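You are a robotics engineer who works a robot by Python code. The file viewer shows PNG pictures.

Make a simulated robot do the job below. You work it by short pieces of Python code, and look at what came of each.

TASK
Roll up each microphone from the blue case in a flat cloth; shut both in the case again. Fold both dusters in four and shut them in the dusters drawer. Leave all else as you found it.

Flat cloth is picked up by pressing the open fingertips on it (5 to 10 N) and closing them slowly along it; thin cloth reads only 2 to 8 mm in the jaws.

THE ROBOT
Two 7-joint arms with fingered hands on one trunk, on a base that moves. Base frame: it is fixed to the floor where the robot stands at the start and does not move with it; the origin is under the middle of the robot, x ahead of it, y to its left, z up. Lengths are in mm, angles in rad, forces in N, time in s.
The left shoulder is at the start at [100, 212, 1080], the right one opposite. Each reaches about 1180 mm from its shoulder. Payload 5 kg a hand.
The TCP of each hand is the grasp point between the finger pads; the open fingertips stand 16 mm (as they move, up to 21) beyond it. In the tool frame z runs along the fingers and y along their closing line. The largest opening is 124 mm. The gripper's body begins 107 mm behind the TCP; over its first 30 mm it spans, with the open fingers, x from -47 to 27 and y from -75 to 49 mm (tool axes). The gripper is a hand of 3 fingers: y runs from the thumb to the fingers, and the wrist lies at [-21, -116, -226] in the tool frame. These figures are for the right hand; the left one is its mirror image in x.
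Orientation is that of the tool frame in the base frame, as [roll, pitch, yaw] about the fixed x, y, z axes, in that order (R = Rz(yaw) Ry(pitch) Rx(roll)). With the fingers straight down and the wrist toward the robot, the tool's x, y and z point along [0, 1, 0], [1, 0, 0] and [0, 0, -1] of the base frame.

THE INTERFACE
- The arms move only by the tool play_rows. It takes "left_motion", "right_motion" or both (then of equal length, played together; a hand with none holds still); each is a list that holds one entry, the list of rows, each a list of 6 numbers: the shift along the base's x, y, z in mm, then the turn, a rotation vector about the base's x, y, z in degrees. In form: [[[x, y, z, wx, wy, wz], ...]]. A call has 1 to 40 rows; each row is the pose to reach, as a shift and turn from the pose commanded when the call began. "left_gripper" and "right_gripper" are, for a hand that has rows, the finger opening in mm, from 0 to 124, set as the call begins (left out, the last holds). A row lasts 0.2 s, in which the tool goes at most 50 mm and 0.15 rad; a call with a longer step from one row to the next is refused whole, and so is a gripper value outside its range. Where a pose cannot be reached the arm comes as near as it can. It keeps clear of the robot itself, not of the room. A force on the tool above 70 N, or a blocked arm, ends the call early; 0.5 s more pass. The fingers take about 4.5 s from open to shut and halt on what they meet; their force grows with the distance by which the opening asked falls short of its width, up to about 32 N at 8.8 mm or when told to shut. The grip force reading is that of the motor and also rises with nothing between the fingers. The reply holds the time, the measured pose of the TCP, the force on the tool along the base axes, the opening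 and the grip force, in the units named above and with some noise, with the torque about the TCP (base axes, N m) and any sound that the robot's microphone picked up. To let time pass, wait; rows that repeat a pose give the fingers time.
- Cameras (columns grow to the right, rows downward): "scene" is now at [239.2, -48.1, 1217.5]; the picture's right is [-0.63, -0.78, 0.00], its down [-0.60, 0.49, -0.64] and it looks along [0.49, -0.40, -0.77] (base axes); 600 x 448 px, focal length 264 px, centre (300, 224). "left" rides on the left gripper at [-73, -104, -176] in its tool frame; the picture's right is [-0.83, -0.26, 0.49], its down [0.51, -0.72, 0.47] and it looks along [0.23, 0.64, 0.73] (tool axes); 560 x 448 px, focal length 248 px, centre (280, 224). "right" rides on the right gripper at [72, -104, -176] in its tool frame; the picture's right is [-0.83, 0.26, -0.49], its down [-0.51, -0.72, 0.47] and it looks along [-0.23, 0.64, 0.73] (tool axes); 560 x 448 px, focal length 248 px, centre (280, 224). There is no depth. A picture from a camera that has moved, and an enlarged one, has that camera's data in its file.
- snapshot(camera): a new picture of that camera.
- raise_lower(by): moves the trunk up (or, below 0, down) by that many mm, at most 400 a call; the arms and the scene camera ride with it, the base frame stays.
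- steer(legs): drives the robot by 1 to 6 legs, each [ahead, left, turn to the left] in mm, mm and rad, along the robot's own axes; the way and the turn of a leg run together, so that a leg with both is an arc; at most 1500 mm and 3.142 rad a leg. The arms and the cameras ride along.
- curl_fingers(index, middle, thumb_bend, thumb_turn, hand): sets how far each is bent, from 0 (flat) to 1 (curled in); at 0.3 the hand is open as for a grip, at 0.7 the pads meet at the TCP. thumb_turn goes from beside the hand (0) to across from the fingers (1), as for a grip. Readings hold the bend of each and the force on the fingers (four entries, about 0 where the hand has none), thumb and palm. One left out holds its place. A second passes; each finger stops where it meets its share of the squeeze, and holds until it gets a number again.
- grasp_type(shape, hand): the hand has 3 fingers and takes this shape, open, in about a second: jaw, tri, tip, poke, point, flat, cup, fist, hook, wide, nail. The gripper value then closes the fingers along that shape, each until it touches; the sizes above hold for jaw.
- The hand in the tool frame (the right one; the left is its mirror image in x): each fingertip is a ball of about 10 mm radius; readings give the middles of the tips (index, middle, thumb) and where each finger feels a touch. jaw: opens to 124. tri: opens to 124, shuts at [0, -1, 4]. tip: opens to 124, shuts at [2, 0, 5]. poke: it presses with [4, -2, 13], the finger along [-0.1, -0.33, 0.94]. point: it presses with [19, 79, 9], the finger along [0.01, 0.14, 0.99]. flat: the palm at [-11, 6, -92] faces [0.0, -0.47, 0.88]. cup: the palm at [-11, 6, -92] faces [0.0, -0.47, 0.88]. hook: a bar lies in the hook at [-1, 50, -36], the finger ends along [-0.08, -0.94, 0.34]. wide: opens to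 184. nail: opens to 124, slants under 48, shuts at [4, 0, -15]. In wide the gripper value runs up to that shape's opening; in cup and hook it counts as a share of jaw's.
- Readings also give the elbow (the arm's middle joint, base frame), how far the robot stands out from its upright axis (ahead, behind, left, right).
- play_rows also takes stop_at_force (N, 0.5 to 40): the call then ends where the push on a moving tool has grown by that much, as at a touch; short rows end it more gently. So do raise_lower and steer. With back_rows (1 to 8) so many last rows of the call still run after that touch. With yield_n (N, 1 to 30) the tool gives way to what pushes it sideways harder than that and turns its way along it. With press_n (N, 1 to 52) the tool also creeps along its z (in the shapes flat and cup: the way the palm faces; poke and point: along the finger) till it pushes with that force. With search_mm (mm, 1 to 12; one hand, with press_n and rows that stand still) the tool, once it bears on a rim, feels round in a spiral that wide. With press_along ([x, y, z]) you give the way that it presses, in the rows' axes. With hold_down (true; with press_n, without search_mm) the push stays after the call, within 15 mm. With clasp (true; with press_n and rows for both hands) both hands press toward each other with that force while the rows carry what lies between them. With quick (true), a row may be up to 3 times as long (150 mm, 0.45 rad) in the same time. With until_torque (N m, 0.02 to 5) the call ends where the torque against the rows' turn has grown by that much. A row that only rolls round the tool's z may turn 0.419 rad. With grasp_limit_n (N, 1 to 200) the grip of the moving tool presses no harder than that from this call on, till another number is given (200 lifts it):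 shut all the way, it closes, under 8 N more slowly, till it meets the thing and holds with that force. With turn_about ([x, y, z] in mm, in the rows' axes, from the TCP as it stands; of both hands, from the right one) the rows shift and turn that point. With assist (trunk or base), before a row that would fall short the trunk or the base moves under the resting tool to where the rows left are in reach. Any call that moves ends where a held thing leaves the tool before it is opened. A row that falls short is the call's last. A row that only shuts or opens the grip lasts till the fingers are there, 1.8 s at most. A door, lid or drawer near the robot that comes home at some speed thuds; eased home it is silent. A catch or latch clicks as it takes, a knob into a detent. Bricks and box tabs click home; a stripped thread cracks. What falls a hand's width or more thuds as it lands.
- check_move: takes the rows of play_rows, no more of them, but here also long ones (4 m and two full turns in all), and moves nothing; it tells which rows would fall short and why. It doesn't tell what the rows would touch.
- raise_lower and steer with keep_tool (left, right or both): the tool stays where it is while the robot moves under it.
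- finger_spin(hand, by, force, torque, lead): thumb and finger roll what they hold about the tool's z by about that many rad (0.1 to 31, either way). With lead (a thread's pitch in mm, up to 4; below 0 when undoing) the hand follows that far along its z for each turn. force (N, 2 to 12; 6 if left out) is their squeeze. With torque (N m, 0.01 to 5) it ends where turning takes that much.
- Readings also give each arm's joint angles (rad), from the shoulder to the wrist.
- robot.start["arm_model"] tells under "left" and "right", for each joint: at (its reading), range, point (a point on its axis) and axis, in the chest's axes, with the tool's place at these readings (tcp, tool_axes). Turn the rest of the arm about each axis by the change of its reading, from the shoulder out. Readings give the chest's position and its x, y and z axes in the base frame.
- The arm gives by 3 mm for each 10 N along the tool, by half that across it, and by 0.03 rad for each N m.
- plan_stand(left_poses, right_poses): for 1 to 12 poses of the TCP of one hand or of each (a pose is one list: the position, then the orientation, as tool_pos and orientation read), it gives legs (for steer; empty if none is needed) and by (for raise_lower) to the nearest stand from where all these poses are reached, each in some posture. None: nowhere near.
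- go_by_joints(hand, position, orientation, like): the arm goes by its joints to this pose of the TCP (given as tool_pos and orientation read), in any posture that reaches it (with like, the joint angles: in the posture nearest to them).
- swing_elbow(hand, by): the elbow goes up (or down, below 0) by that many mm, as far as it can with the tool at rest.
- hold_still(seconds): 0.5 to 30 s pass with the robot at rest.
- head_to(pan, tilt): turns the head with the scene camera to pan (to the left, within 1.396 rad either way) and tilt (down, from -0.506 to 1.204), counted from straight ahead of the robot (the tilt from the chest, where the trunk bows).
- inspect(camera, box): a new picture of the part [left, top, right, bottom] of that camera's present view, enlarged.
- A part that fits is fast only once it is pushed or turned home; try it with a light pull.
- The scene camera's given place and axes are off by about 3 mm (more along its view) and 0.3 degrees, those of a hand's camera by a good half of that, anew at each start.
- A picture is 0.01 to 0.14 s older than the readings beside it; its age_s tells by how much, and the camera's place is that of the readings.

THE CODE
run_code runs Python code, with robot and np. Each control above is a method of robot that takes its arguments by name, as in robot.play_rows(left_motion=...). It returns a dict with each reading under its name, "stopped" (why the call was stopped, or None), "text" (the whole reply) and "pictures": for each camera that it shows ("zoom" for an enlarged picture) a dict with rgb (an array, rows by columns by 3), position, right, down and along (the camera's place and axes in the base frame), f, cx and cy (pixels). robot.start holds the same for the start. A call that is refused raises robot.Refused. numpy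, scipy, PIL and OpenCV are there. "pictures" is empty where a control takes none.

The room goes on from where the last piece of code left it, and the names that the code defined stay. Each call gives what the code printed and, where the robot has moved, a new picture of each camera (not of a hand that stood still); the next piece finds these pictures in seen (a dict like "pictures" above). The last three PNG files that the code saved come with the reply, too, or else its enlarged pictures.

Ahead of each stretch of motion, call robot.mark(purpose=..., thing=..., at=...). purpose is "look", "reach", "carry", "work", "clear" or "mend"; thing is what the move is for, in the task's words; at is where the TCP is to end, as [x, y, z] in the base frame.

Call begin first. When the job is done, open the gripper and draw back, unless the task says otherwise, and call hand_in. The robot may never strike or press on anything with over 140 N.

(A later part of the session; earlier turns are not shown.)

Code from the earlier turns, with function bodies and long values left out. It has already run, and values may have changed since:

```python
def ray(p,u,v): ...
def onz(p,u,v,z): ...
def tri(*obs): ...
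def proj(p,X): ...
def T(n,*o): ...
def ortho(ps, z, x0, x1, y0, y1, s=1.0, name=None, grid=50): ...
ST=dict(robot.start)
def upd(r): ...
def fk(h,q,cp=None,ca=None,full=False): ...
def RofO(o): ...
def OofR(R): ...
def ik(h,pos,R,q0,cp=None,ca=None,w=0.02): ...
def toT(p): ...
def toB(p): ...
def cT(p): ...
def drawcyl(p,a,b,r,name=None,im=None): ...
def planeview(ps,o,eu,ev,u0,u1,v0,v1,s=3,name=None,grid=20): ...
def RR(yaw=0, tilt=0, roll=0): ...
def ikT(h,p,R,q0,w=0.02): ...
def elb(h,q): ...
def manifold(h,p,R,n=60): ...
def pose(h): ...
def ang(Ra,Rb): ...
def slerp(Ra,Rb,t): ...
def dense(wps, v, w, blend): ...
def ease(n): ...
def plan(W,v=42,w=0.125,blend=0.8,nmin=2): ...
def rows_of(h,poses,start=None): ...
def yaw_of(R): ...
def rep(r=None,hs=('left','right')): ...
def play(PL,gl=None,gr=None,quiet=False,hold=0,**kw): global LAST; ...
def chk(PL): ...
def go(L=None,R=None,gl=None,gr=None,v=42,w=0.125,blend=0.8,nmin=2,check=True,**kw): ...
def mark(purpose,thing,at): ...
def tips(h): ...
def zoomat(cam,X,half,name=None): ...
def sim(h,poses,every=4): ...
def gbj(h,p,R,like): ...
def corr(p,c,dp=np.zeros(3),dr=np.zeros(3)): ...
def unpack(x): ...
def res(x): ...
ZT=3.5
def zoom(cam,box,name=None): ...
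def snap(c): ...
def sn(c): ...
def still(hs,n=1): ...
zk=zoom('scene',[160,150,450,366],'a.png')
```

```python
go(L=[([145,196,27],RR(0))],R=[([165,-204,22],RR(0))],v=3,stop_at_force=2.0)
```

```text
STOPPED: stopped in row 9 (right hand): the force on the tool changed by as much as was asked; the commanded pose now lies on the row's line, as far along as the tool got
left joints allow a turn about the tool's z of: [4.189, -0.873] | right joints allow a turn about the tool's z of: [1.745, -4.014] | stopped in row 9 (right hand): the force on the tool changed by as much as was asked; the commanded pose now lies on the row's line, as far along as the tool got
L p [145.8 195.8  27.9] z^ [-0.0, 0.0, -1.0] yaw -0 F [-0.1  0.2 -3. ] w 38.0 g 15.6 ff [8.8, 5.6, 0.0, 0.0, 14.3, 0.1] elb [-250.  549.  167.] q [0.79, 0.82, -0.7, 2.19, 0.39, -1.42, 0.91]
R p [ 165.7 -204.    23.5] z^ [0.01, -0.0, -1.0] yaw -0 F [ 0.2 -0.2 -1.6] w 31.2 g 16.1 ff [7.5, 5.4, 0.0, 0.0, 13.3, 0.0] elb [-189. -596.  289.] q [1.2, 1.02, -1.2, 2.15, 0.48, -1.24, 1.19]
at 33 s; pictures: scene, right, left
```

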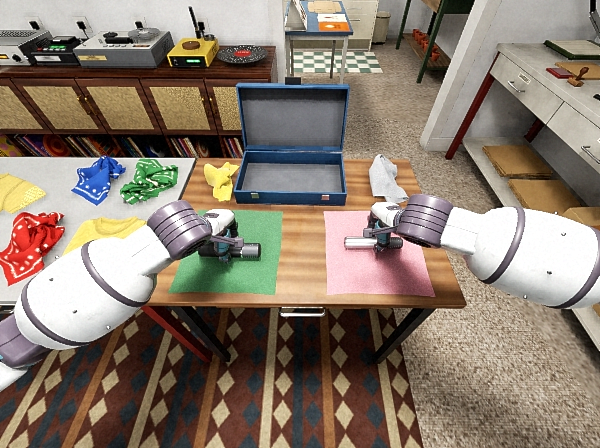

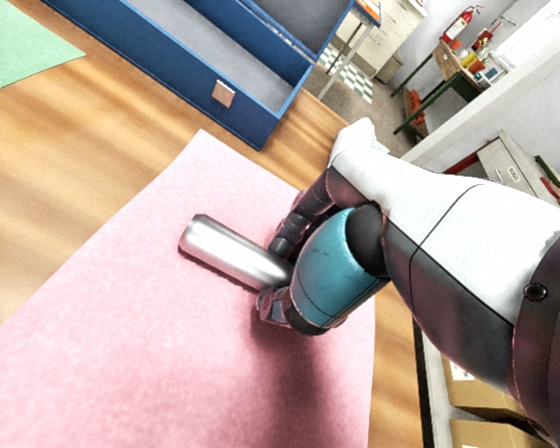

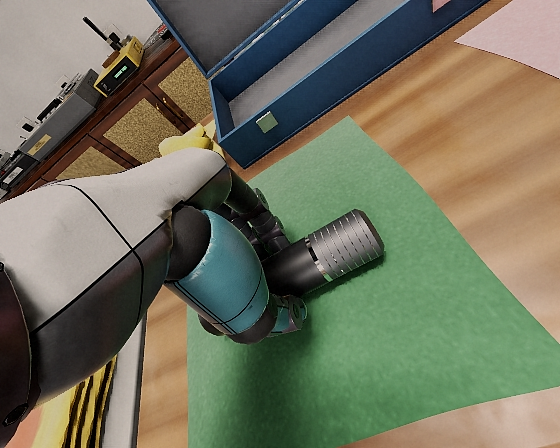

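```python
go(L=[([145.8,195.8,22],RR(0))],R=[([165.7,-204,22.6],RR(0))],v=1.5,stop_at_force=2.5)
if ST['left_force'][2]>-2:
    mark('clear','both microphones',[146,196,26])
    play(still(['left','right']),gl=54,gr=47)
    zk=zoom('scene',[160,150,450,366],'a.png')
```

```text
STOPPED: stopped in row 4 (left hand): the force on the tool changed by as much as was asked; the commanded pose now lies on the row's line, as far along as the tool got
left joints allow a turn about the tool's z of: [4.189, -0.873] | right joints allow a turn about the tool's z of: [1.745, -4.014] | stopped in row 4 (left hand): the force on the tool changed by as much as was asked; the commanded pose now lies on the row's line, as far along as the tool got
L p [145.2 196.1  25.8] z^ [-0.0, 0.0, -1.0] yaw -0 F [ 0.   0.  -3.2] w 37.7 g 16.3 ff [9.1, 5.3, 0.0, 0.0, 14.3, 0.1] elb [-252.  550.  167.] q [0.79, 0.82, -0.7, 2.19, 0.38, -1.42, 0.91]
R p [ 165.8 -204.    23.8] z^ [0.01, -0.0, -1.0] yaw -0 F [-0.2 -0.  -1.8] w 31.2 g 16.0 ff [7.2, 5.2, 0.1, 0.1, 13.2, 0.0] elb [-189. -596.  289.] q [1.2, 1.02, -1.2, 2.15, 0.48, -1.24, 1.19]
at 34 s; pictures: scene
```

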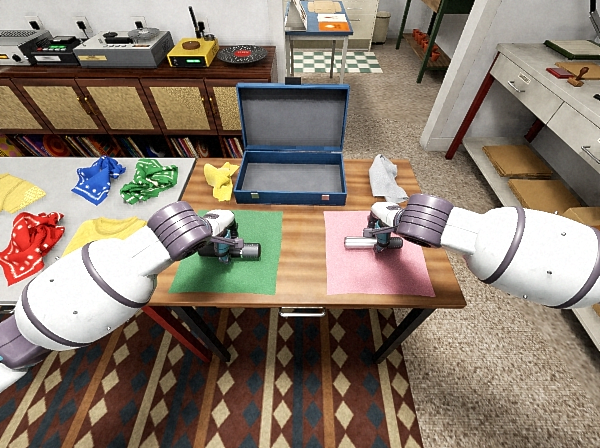

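```python
mark('clear','both microphones',[146,196,25])
play({'left':[(np.array([145.2,196.1,24.8]),RR(0))]*4,'right':[(np.array([165.8,-204,23.0]),RR(0))]*4},gl=54,gr=47)
zk=zoom('scene',[160,150,450,366],'a.png')
```

```text
left joints allow a turn about the tool's z of: [4.189, -0.873] | right joints allow a turn about the tool's z of: [1.745, -4.014]
L p [145.  196.1  25.5] z^ [-0.0, 0.0, -1.0] yaw -0 F [-0.2 -0.  -0.1] w 53.5 g 0.0 ff [0.0, 0.1, 0.1, 0.0, 0.1, 0.0] elb [-252.  550.  167.] q [0.78, 0.82, -0.7, 2.19, 0.38, -1.41, 0.91]
R p [ 165.6 -203.9   23. ] z^ [-0.0, -0.0, -1.0] yaw -0 F [ 0.1 -0.1 -0.1] w 47.9 g 0.1 ff [0.0, 0.0, 0.0, 0.1, 0.0, 0.0] elb [-189. -596.  288.] q [1.2, 1.01, -1.2, 2.14, 0.48, -1.24, 1.19]
at 36 s; pictures: scene, right, left, a.png
```

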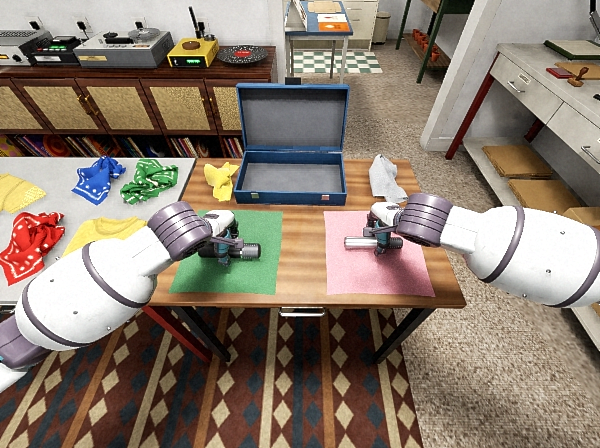

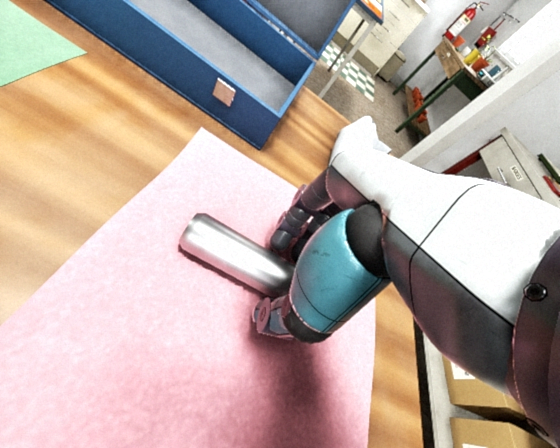

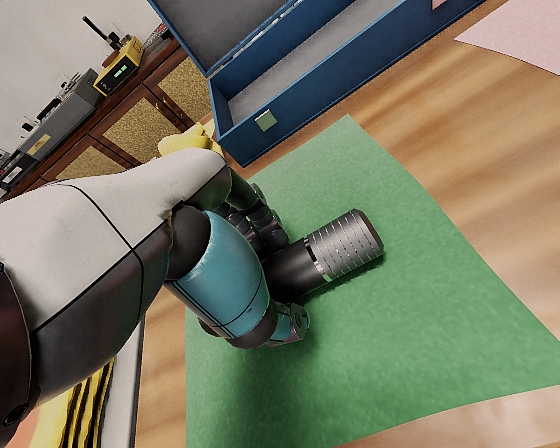

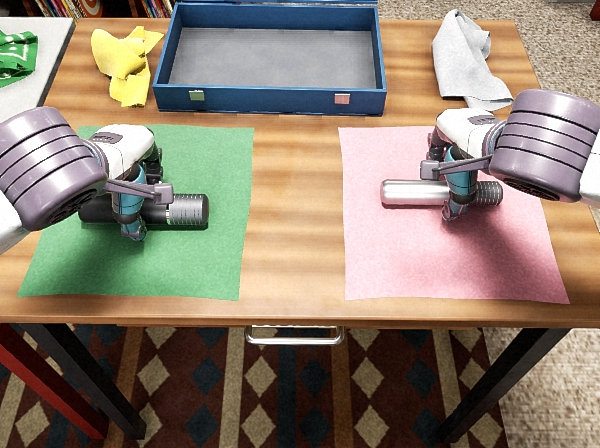

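```python
print(ST['left_fingertips'],ST['right_fingertips'])
mark('reach','green cloth',[264,195,26])
go(L=[([145,196,60],RR(0)),([150,200,85],RR(0)),([255,295,80],RR(0)),([266,300,60],RR(0)),([266,300,27],RR(0))],
   R=[([166,-204,60],RR(0)),([175,-190,90],RR(0)),([250,70,85],RR(0)),([263,91,60],RR(0)),([263,91,27],RR(0))],gl=48,gr=48,v=40,blend=0.6)
zk=zoom('scene',[160,150,350,292],'a.png')
print(ST['left_fingertips'],ST['right_fingertips'])
```

```text
[[-8.2, 35.7, 4.7], [16.3, 35.5, 4.8], [0.2, -37.9, 2.7]] [[9.0, 32.7, 5.4], [-15.3, 33.1, 4.6], [0.2, -34.1, 3.0]]
left joints allow a turn about the tool's z of: [3.665, -1.222] | right joints allow a turn about the tool's z of: [1.745, -4.014]
L p [265.3 300.3  27.6] z^ [-0.0, 0.0, -1.0] yaw -0 F [ 0.1 -0.1 -0.2] w 48.1 g 0.1 ff [0.0, 0.0, 0.0, 0.1, 0.0, 0.0] elb [-220.  558.  195.] q [0.9, 0.84, -0.62, 1.87, 0.57, -1.23, 0.67]
R p [261.6  91.3  28.4] z^ [0.01, -0.0, -1.0] yaw 0 F [-3.8 -0.2  3.3] w 47.9 g 0.0 ff [0.1, 4.9, 0.1, 0.0, 0.0, 0.0] elb [ -16. -341.  222.] q [1.38, 0.36, -1.3, 1.73, 0.4, -1.48, 1.26]
[[-8.9, 33.7, 5.7], [16.3, 33.0, 5.2], [0.3, -34.9, 4.0]] [[9.0, 32.7, 5.4], [-15.1, 31.7, 4.6], [0.2, -34.1, 3.0]]
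at 39 s; pictures: scene, right, left, a.png
```

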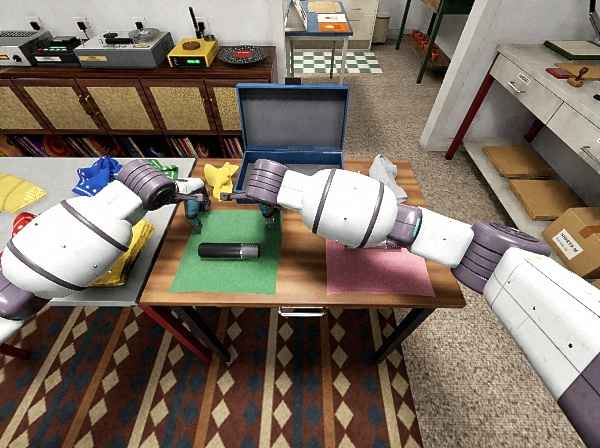

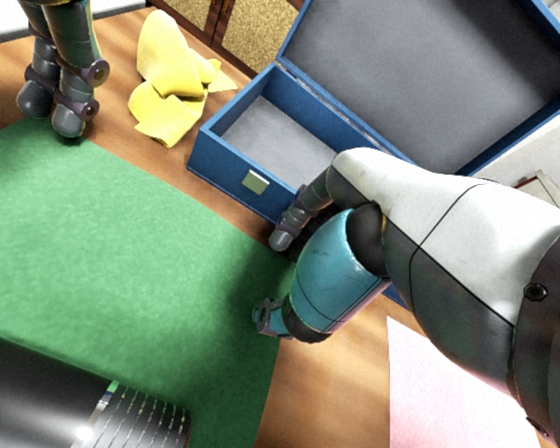

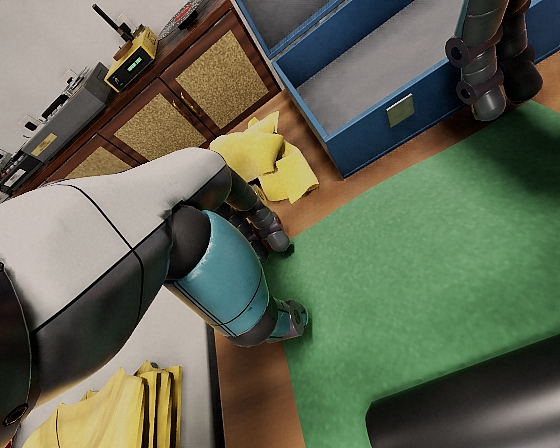

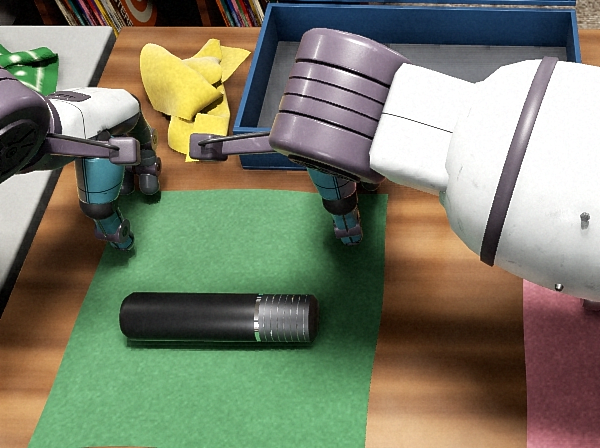

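```python
mark('mend','green cloth',[254,91,28])
go(R=[([254,91,28],RR(0))],v=6)
def ony(p,u,v,y):
    o,d=ray(p,u,v); return o+d*(y-o[1])/d[1]
a=zoom('left',[400,0,560,128]); b=zoom('right',[0,10,180,154])
planeview([a],[0,110,0],[1,0,0],[0,0,-1],230,360,-110,10,5,'a.png',grid=10)
planeview([b],[0,282,0],[1,0,0],[0,0,-1],230,360,-110,10,5,'b.png',grid=10)
print(tips('right'),tips('left'))
```

```text
right joints allow a turn about the tool's z of: [1.745, -4.014]
R p [255.6  90.   26.3] z^ [-0.0, -0.0, -1.0] yaw 0 F [ 0.2  0.  -0.1] w 49.2 g 0.0 ff [0.0, 0.1, 0.0, 0.0, 0.0, 0.0] elb [ -18. -344.  220.] q [1.37, 0.36, -1.3, 1.74, 0.4, -1.49, 1.26]
[[288.2  99.   20.7]
 [289.4  73.7  22. ]
 [221.5  90.2  23.5]] [[299.5 291.3  21.5]
 [298.8 316.5  22. ]
 [230.9 300.6  23.2]]
at 40 s; pictures: scene, right, a.png, b.png
```

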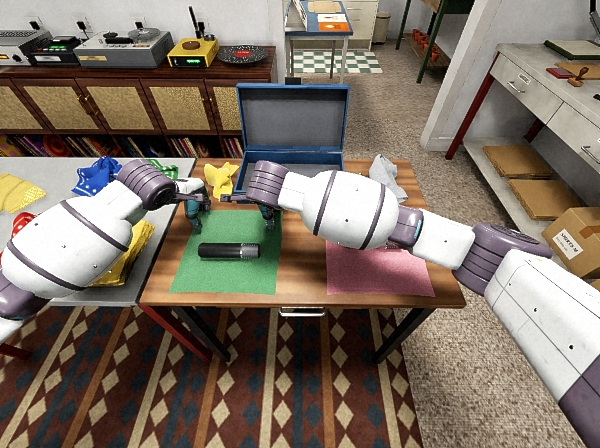

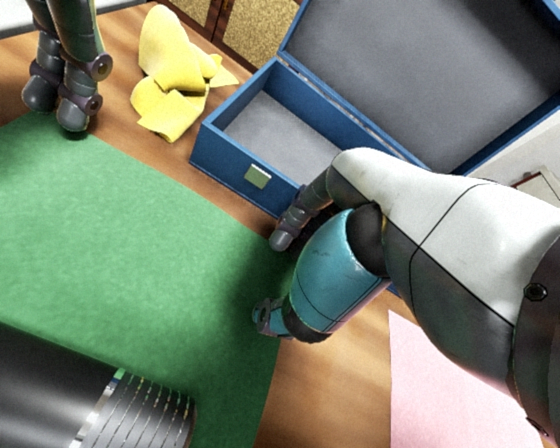

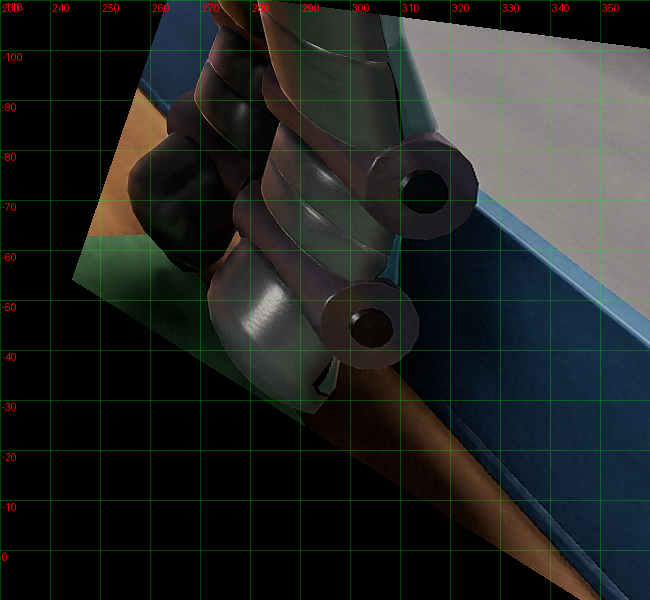

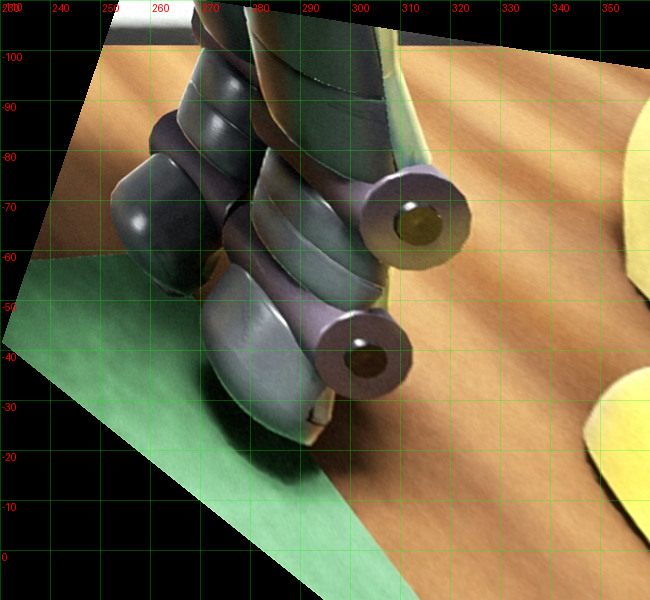

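```python
mark('reach','green cloth',[291,195,24])
go(L=[([266,300,42],RR(-20)),([291,291,42],RR(-88)),([292,291,25],RR(-90))],
   R=[([252,90,42],RR(20)),([262,92,42],RR(60)),([289,96,42],RR(88)),([290,96,25],RR(90))],gl=44,gr=44,v=30,w=0.135,blend=1)
zk=zoom('scene',[160,150,350,292],'a.png')
print(tips('right'),tips('left'))
```

```text
left joints allow a turn about the tool's z of: [1.92, -2.793] | right joints allow a turn about the tool's z of: [3.491, -2.269]
L p [291.8 290.9  24.9] z^ [-0.0, -0.01, -1.0] yaw -90 F [-0.1 -0.1  0.1] w 43.8 g 0.1 ff [0.1, 0.0, 0.1, 0.1, 0.0, 0.0] elb [-115.  520.  242.] q [1.23, 0.74, -0.77, 1.3, 1.62, -1.43, -1.27]
R p [289.6  96.3  25.6] z^ [-0.0, -0.0, -1.0] yaw 90 F [0.2 0.  0.1] w 43.3 g 0.0 ff [0.0, 0.0, 0.0, 0.0, 0.0, 0.0] elb [  18. -350.  290.] q [1.54, 0.38, -1.35, 1.33, 1.61, -1.02, -0.78]
[[280.5 128.3  20.4]
 [306.  128.7  20.9]
 [290.2  63.3  21.2]] [[283.1 260.1  20.4]
 [307.7 258.8  20.9]
 [291.2 323.8  21.6]]
at 44 s; pictures: scene, right, left, a.png
```

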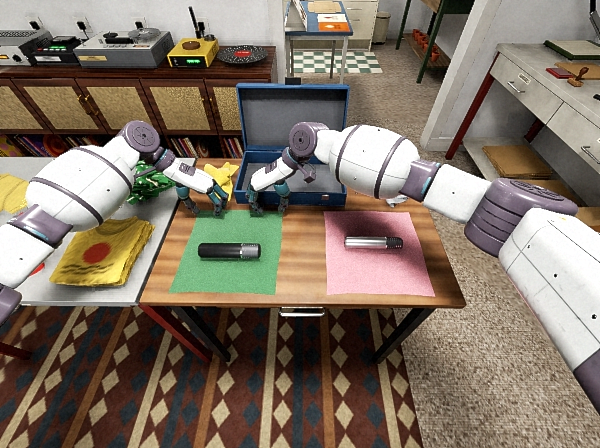

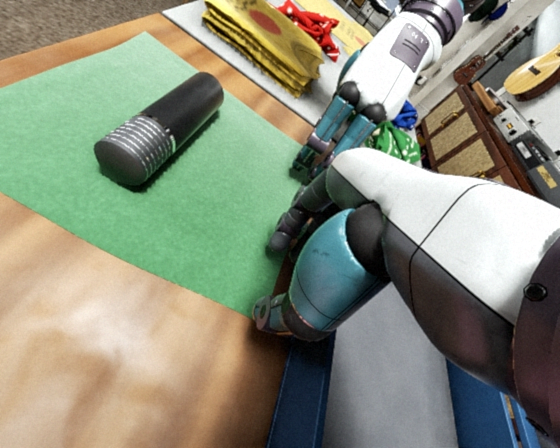

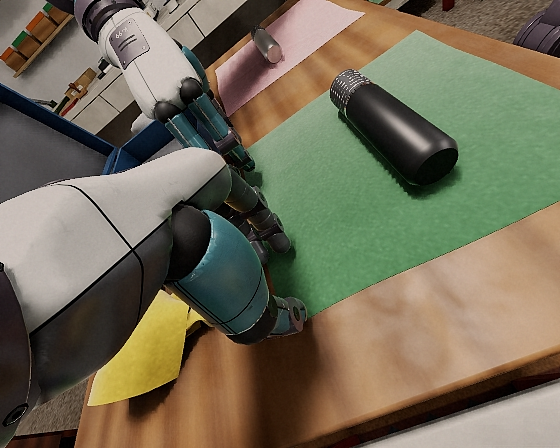

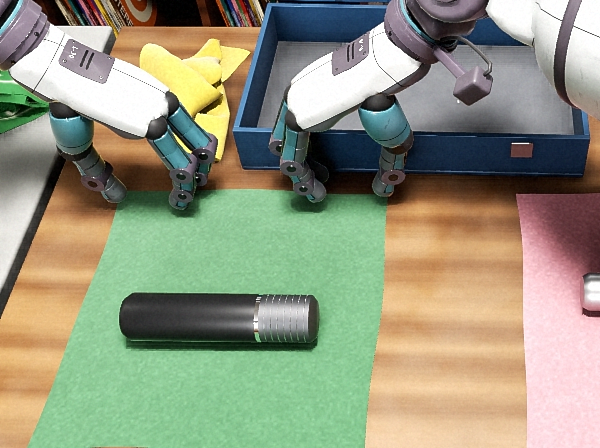

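```python
mark('work','green cloth',[291,195,17])
pl,pr=pose('left'),pose('right')
play({'left':[(pl[0]+[0,-1,-3],RR(-90))]*5,'right':[(pr[0]+[0,1,-3],RR(90))]*5},press_n=6)
print(tips('right'),tips('left'))
zk=zoom('scene',[180,165,300,255],'a.png')
```

```text
left joints allow a turn about the tool's z of: [1.92, -2.793] | right joints allow a turn about the tool's z of: [3.491, -2.269]
L p [291.7 290.2  17.8] z^ [-0.0, 0.0, -1.0] yaw -90 F [0.5 0.1 5.1] w 44.5 g 0.1 ff [0.3, 0.1, 0.0, 0.1, 0.0, 0.1] elb [-115.  517.  239.] q [1.22, 0.73, -0.77, 1.3, 1.61, -1.42, -1.28]
R p [289.2  97.6  13.7] z^ [-0.0, -0.0, -1.0] yaw 90 F [-0.7 -0.6  6.6] w 43.6 g 0.0 ff [0.8, 0.1, 0.0, 0.1, 1.2, 0.0] elb [  18. -345.  283.] q [1.53, 0.37, -1.35, 1.31, 1.6, -1.02, -0.8]
[[279.9 129.5   8.5]
 [305.4 130.1   9. ]
 [290.1  64.6   9.4]] [[283.  259.4  13. ]
 [307.6 258.1  13.6]
 [291.4 323.2  14.4]]
at 45 s; pictures: scene, right, left, a.png
```

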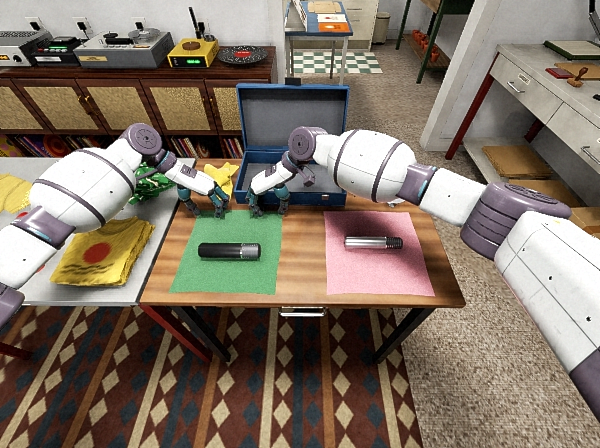

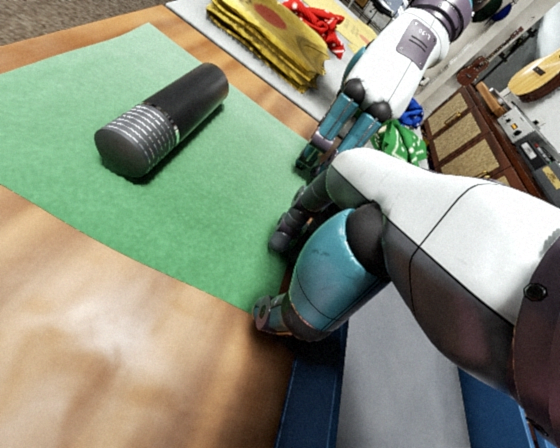

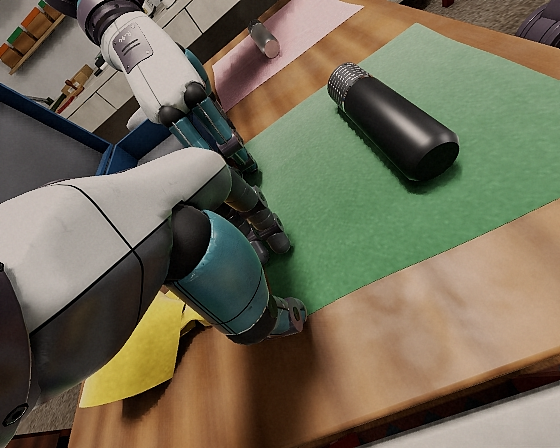

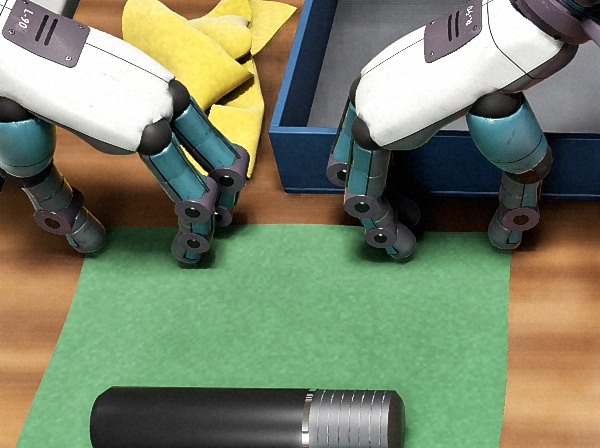

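```python
pl,pr=pose('left'),pose('right')
ts=list(np.linspace(0,1,9)[1:])+[1,1]
play({'left':[(pl[0]+[0,-21*t,0],pl[1]) for t in ts],'right':[(pr[0]+[0,21*t,0],pr[1]) for t in ts]},gl=0,gr=0,press_n=7)
print(tips('right'),tips('left'))
zk=zoom('scene',[180,165,300,255],'a.png')
```

```text
left joints allow a turn about the tool's z of: [1.92, -2.793] | right joints allow a turn about the tool's z of: [3.665, -2.094]
L p [291.5 268.8  18.4] z^ [-0.0, 0.01, -1.0] yaw -90 F [ 0.1 -1.4  6.3] w 0.0 g 16.2 ff [1.9, 0.0, 0.0, 0.0, 0.6, 0.1] elb [-110.  510.  235.] q [1.22, 0.71, -0.78, 1.32, 1.59, -1.41, -1.24]
R p [289.  117.7  14.5] z^ [-0.0, -0.0, -1.0] yaw 90 F [-0.6 -1.5  6.8] w 0.0 g 16.2 ff [0.0, 0.0, 0.0, 0.0, 6.0, 0.0] elb [  22. -329.  282.] q [1.53, 0.33, -1.36, 1.29, 1.59, -1.02, -0.78]
[[280.1 121.9   9.7]
 [303.7 117.5  10.6]
 [289.  105.3   9.6]] [[282.4 262.7  11.5]
 [307.8 263.9  14.2]
 [291.8 279.5  14.8]]
at 48 s; pictures: scene, right, left, a.png
```

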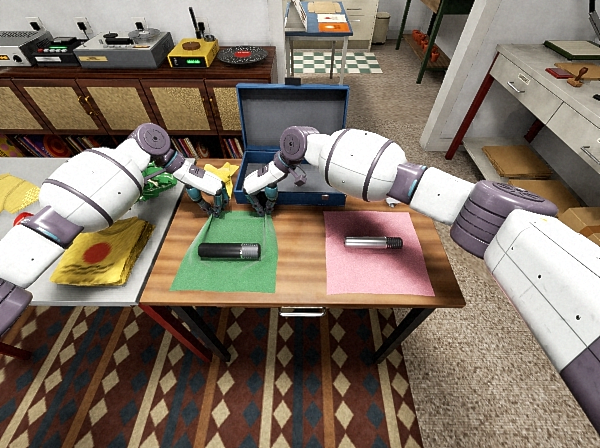

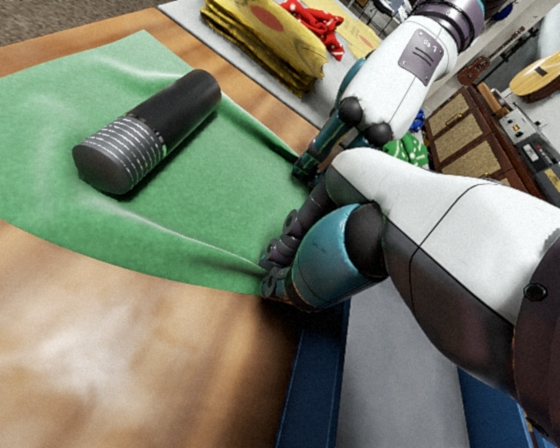

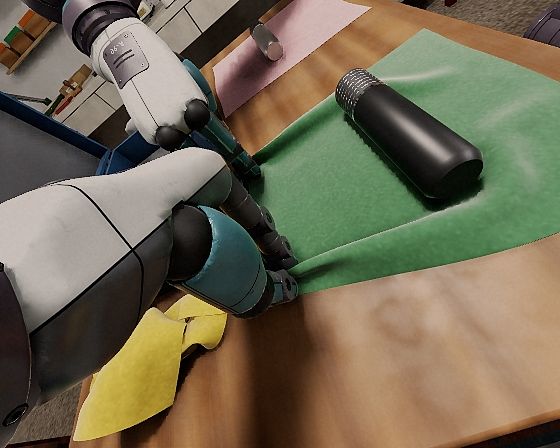

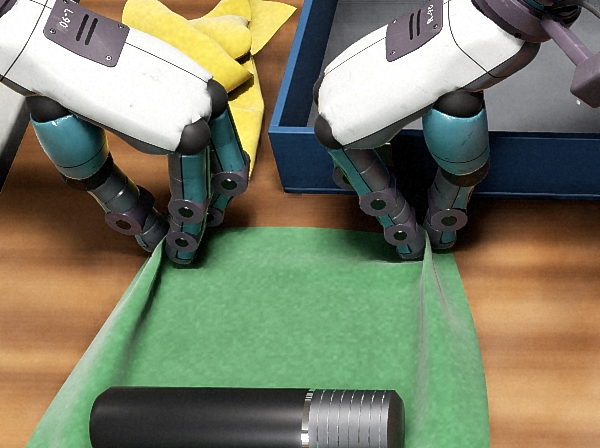

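```python
mark('work','green cloth',[120,195,95])
arc=[(284,35,0),(268,62,4),(232,95,10),(180,112,17),(130,100,25)]
go(L=[([x,269,z+2],RR(-90,0,a)) for x,z,a in arc],R=[([x-1,118,z-1],RR(90,0,-a)) for x,z,a in arc],v=20)
zk=zoom('scene',[160,170,310,300],'a.png')
```

```text
left joints allow a turn about the tool's z of: [3.316, -3.665] | right joints allow a turn about the tool's z of: [2.967, -3.84]
L p [130.  269.3  97.5] z^ [0.42, -0.0, -0.91] yaw -90 F [ 0.1 -0.2 -0.3] w 0.0 g 15.9 ff [0.1, 0.1, 0.1, 0.0, 0.0, 0.0] elb [-300.  650.  303.] q [0.8, 1.18, -0.58, 2.12, 1.48, -0.91, -1.1]
R p [129.9 118.4  95.6] z^ [0.43, 0.0, -0.9] yaw 90 F [ 0.3 -0.2 -0.2] w 0.0 g 16.1 ff [0.0, 0.0, 0.0, 0.1, 0.0, 0.0] elb [ -21. -435.  287.] q [1.5, 0.57, -1.44, 2.09, 0.81, -0.96, -0.14]
at 51 s; pictures: scene, right, left, a.png
```

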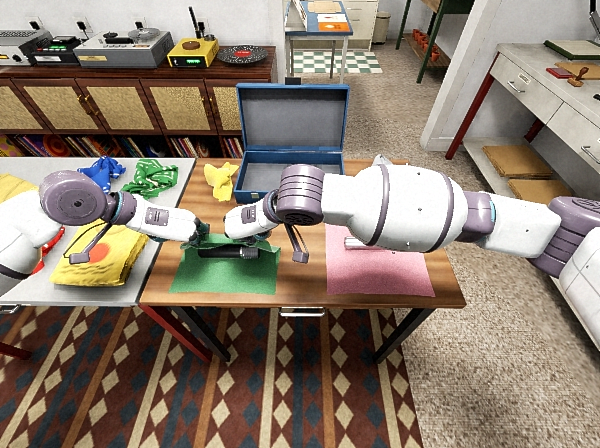

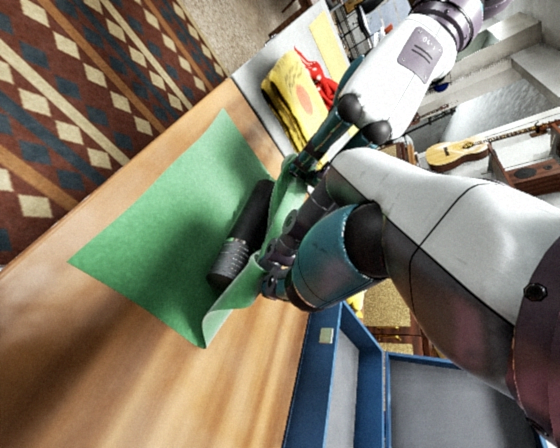

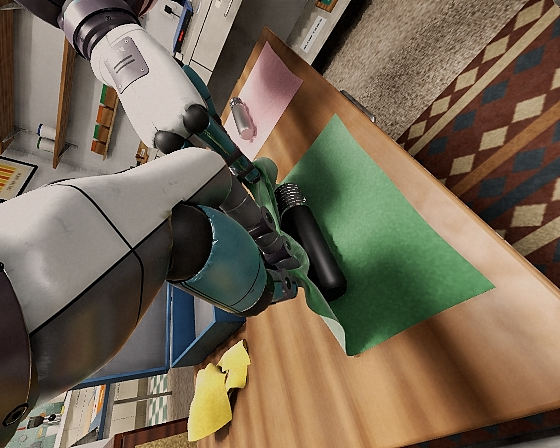

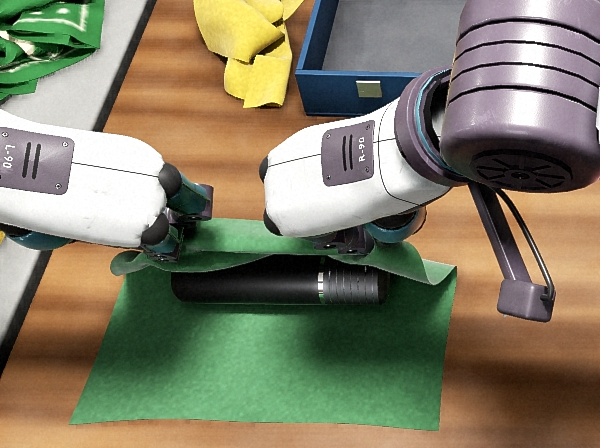

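```python
mark('work','green cloth',[84,195,34])
arc=[(100,80,33),(85,55,41),(83,34,47)]
go(L=[([x,269,z+2],RR(-90,0,a)) for x,z,a in arc],R=[([x-1,118,z],RR(90,0,-a)) for x,z,a in arc],v=16,w=0.09)
zk=zoom('scene',[160,190,310,320],'a.png')
```

```text
left joints allow a turn about the tool's z of: [3.491, -1.571] | right joints allow a turn about the tool's z of: [4.014, -4.189]
L p [ 83.3 268.9  35.6] z^ [0.73, -0.0, -0.68] yaw -90 F [ 0.1 -0.5 -0.1] w 0.0 g 16.4 ff [0.0, 0.0, 0.1, 0.0, 0.0, 0.0] elb [-379.  672.  334.] q [0.38, 1.31, -0.54, 2.25, 0.95, -0.32, -1.01]
R p [ 81.5 117.6  33.8] z^ [0.73, 0.0, -0.68] yaw 90 F [ 0.  -0.4 -0.5] w 0.0 g 16.2 ff [0.1, 0.0, 0.0, 0.0, 0.0, 0.0] elb [ -85. -440.  199.] q [1.25, 0.58, -1.53, 2.21, 0.07, -0.99, -0.04]
at 54 s; pictures: scene, right, left, a.png
```

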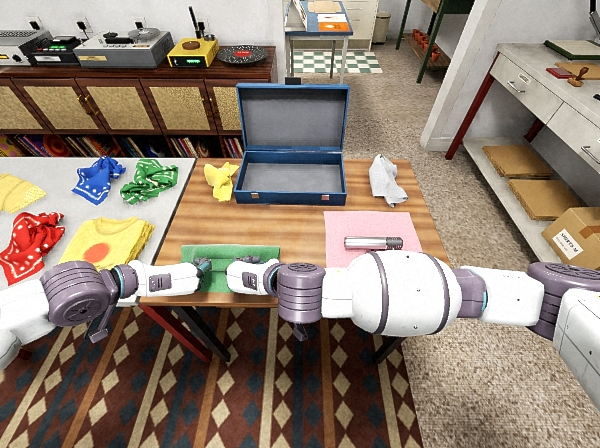

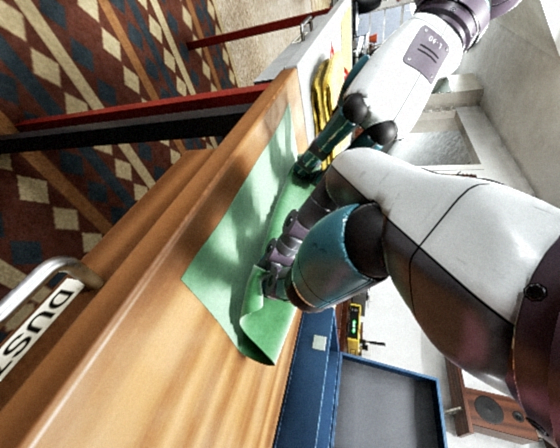

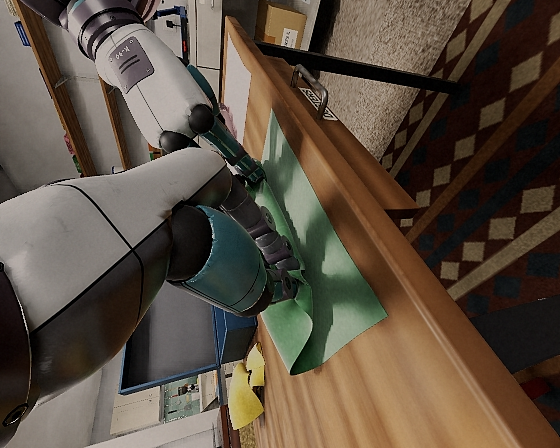

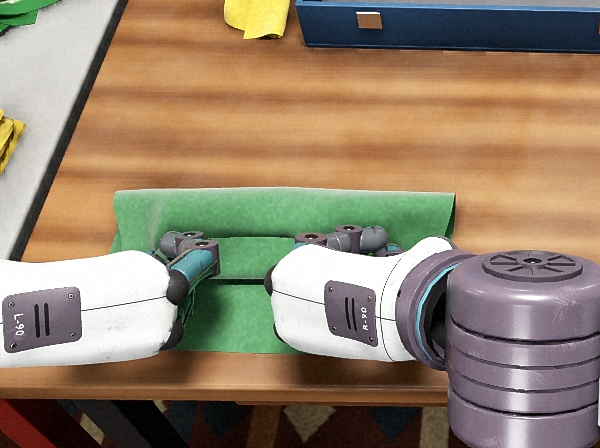

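```python
mark('clear','green cloth',[45,195,85])
pl,pr=pose('left'),pose('right')
ts=np.linspace(0,1,6)[1:]
play({'left':[(pl[0]+np.array([-4,14,0])*t,pl[1]) for t in ts],'right':[(pr[0]+np.array([-4,-14,0])*t,pr[1]) for t in ts]},gl=40,gr=40,quiet=True)
go(L=[([55,288,52],RR(-90,0,45)),([55,330,110],RR(-75,0,25))],R=[([54,99,50],RR(90,0,-45)),([54,55,110],RR(75,0,-25))],v=28)
zk=zoom('scene',[160,205,310,317],'a.png')
```

```text
left joints allow a turn about the tool's z of: [3.491, 0.0] | right joints allow a turn about the tool's z of: [2.793, -4.363]
L p [ 55.2 330.2 109.7] z^ [0.41, 0.11, -0.9] yaw -75 F [-0.2 -0.  -0.2] w 39.4 g 0.1 ff [0.0, 0.0, 0.0, 0.0, 0.1, 0.1] elb [-371.  694.  460.] q [0.39, 1.57, -0.39, 2.32, 1.3, -0.52, -0.68]
R p [ 54.4  55.4 109.3] z^ [0.41, -0.11, -0.91] yaw 75 F [ 0.1 -0.2 -0.2] w 40.0 g 0.1 ff [0.0, 0.1, 0.0, 0.0, 0.1, 0.1] elb [ -70. -473.  248.] q [1.35, 0.66, -1.35, 2.36, 0.55, -1.24, 0.17]
at 57 s; pictures: scene, right, left, a.png
```

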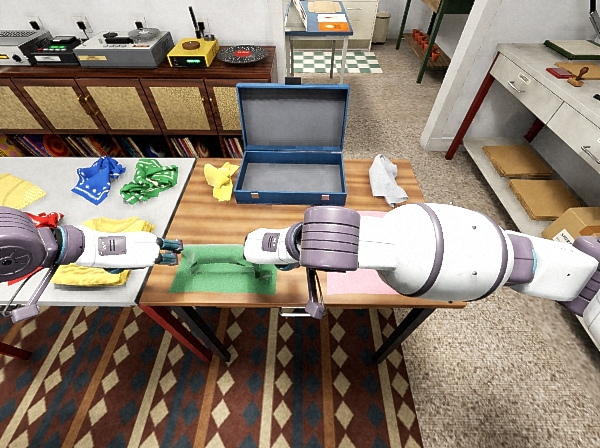

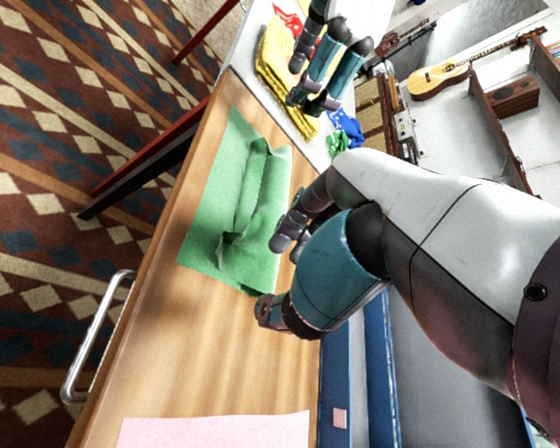

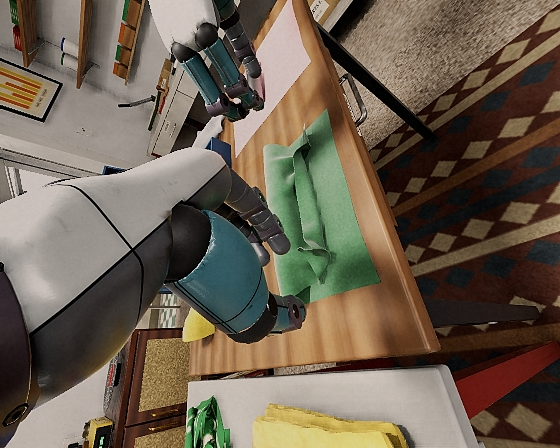

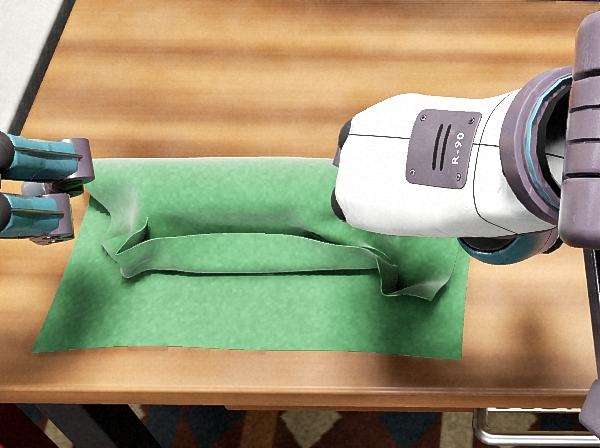

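```python
a=zoom('left',[240,90,400,320],'a.png'); b=zoom('right',[150,90,330,310],'b.png')
o1=ortho([zk],4,0,230,30,360,2.5,'c.png',grid=20)
```

```text
at 57 s; pictures: a.png, b.png, c.png
```

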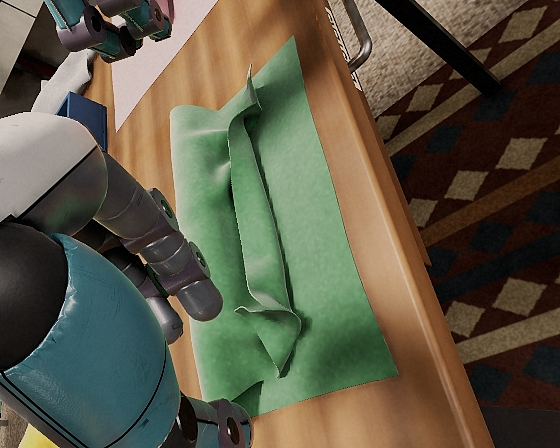

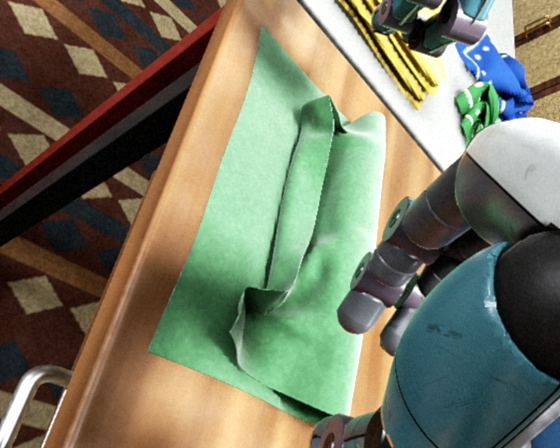

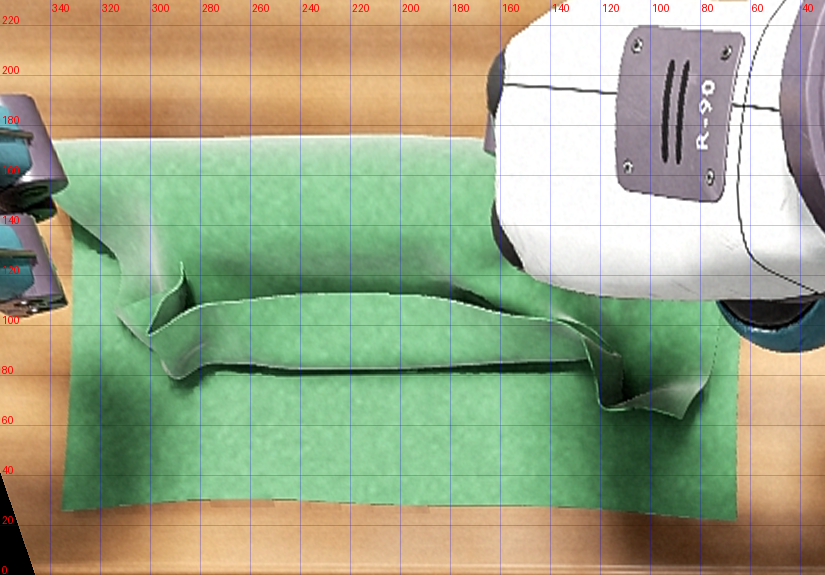

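```python
for h in('left','right'):
    for p in ([170,196,-40],[-55,196,-28]):
        print(h,p)
        for e,q,m in manifold(h,p,RR(0,30),20):
            if m>0.05 and abs(q[4])<2.2: print('  ',e.round(),np.round(q,2).tolist(),round(m,2))
```

```text
left [170, 196, -40]
   [-452.   64.   24.] [0.22, -0.34, 0.23, 2.1, 0.24, -0.75, -0.56] 0.06
   [-320.  559.  151.] [0.59, 0.85, -0.86, 2.1, -0.45, -0.97, 1.35] 0.41
   [-212.  596.  254.] [1.12, 0.99, -1.51, 2.1, -0.46, -1.13, 1.73] 0.41
   [-81. 559. 377.] [1.75, 0.85, -2.29, 2.1, -0.38, -1.31, 2.16] 0.27
left [-55, 196, -28]
   [-680.   55.  120.] [-0.33, -0.35, 0.18, 2.43, 0.54, -0.59, -0.74] 0.05
   [-426.  617.  216.] [0.25, 1.06, -1.0, 2.43, -0.86, -1.19, 1.59] 0.09
   [-159.  596.  313.] [1.48, 0.96, -2.39, 2.43, -0.74, -1.68, 2.06] 0.09
right [170, 196, -40]
   [-215. -229.   34.] [0.78, 0.11, -1.14, 1.75, -0.7, -1.33, 1.21] 0.51
   [ -70. -266.  132.] [1.17, 0.2, -1.58, 1.75, -0.41, -1.56, 1.59] 0.45
   [  67. -147.  382.] [1.83, -0.07, -2.31, 1.75, 0.23, -1.63, 2.35] 0.25
   [  68. -131.  398.] [1.87, -0.1, -2.35, 1.75, 0.28, -1.61, 2.4] 0.21
right [-55, 196, -28]
   [-379. -240.   -2.] [0.43, 0.14, -1.29, 2.03, -1.04, -1.48, 1.16] 0.48
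   [-339. -249.    2.] [0.52, 0.16, -1.36, 2.03, 2.15, 1.56, -1.93] 0.44
   [-649.  -51.   98.] [-0.23, -0.29, -0.75, 2.03, -1.36, -0.69, 0.83] 0.12
   [-664.  -24.  121.] [-0.29, -0.35, -0.71, 2.03, -1.39, -0.6, 0.8] 0.05
at 57 s; pictures: none, as the robot has not moved
```

```python
mark('reach','black microphone in the green cloth',[110,196,70])
PL=plan({'left':[([85,270,105],RR(-35,15,10)),([105,196,75],RR(0,30))],'right':[([130,-60,120],RR(78,0,-12)),([270,-290,110],RR(85))]},v=40,blend=2)
if chk(PL):
    play(PL,gl=100,gr=44)
    r=upd(robot.grasp_type(shape='flat',hand='left')); rep(r,['left']); print(ST['left_fingertips'],ST['left_bend']); print(tips('left'))
    a=zoom('right',[60,0,300,192],'a.png'); zk=zoom('scene',[130,170,330,320],'b.png')
```

```text
14 rows: every row is in reach
left joints allow a turn about the tool's z of: [5.236, -0.698] | right joints allow a turn about the tool's z of: [3.665, -2.094]
L p [105.3 196.1  74.7] z^ [0.5, 0.0, -0.87] yaw -0 F [ 0.2 -0.2  0. ] w 100.1 g 0.1 ff [0.0, 0.0, 0.1, 0.0, 0.0, 0.1] elb [-458.  437.   55.] q [0.2, 0.5, -0.27, 2.42, -0.2, -1.02, 0.64]
R p [ 270.1 -289.7  110.8] z^ [-0.0, -0.0, -1.0] yaw 85 F [0.3 0.1 0.2] w 44.0 g 0.0 ff [0.0, 0.1, 0.0, 0.0, 0.0, 0.0] elb [-126. -582.  353.] q [1.51, 0.97, -1.17, 1.5, 1.87, -1.22, -1.1]
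L p [105.3 196.   75.4] z^ [0.5, 0.0, -0.87] yaw -0 F [ 0.  -0.2  0.3] w 119.0 g 0.1 ff [0.1, 0.0, 0.0, 0.0, 0.0, 0.1] elb [-458.  437.   55.] q [0.2, 0.5, -0.27, 2.42, -0.2, -1.02, 0.63]
[[-14.8, 114.3, -26.0], [14.8, 125.3, -18.1], [-59.1, 64.9, -57.1]] [0.04, 0.04, 0.32, 0.07]
[[191.4 180.5 154.8]
 [205.  210.1 153.6]
 [132.9 136.4 156.9]]
at 61 s; pictures: scene, right, left, a.png, b.png
```

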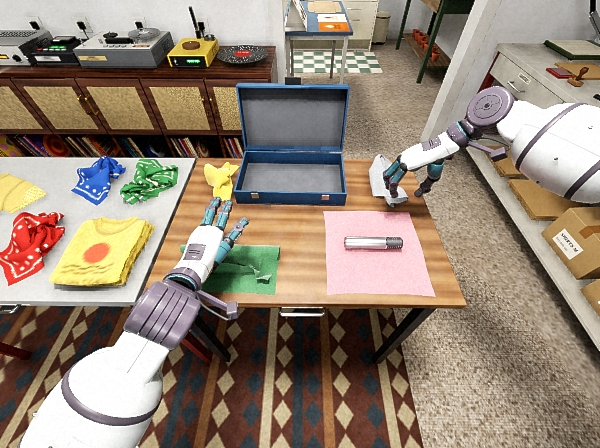

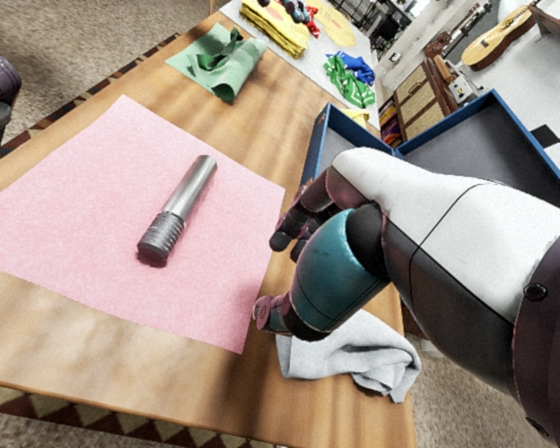

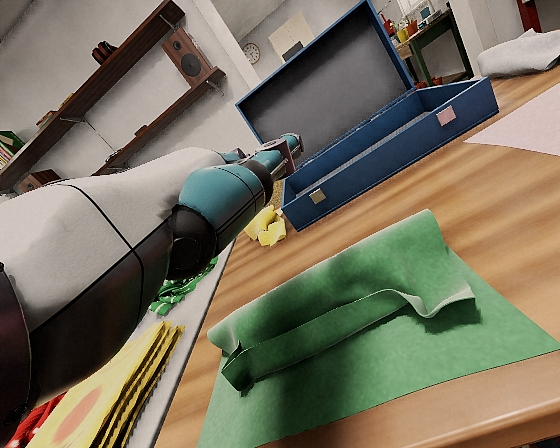

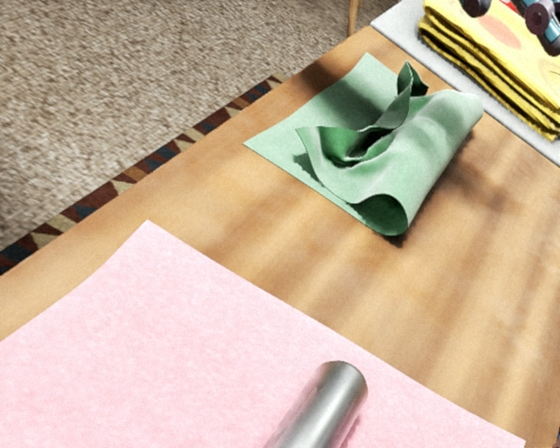

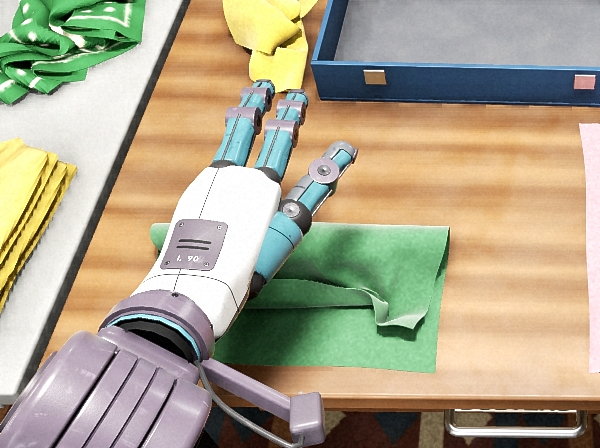

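```python
r=upd(robot.curl_fingers(index=0.02,middle=0.02,thumb_bend=0.0,thumb_turn=0.0,hand='left')); rep(r,['left']); print(ST['left_fingertips'],ST['left_bend']); print(tips('left')-pose('left')[0])
zk=zoom('scene',[130,170,330,320],'b.png')
```

```text
L p [105.3 196.   75.2] z^ [0.5, 0.0, -0.87] yaw -0 F [ 0.  -0.2  0. ] w 127.0 g 0.0 ff [0.0, 0.0, 0.0, 0.0, 0.1, 0.0] elb [-458.  437.   55.] q [0.2, 0.5, -0.27, 2.42, -0.2, -1.02, 0.63]
[[-15.9, 115.9, -27.2], [14.9, 128.5, -20.7], [-113.4, 23.2, -72.3]] [0.02, 0.02, 0.33, 0.04]
[[  86.7  -16.6   81.4]
 [ 101.    14.2   82.3]
 [ -16.3 -113.8   73.5]]
at 63 s; pictures: scene, left, b.png
```

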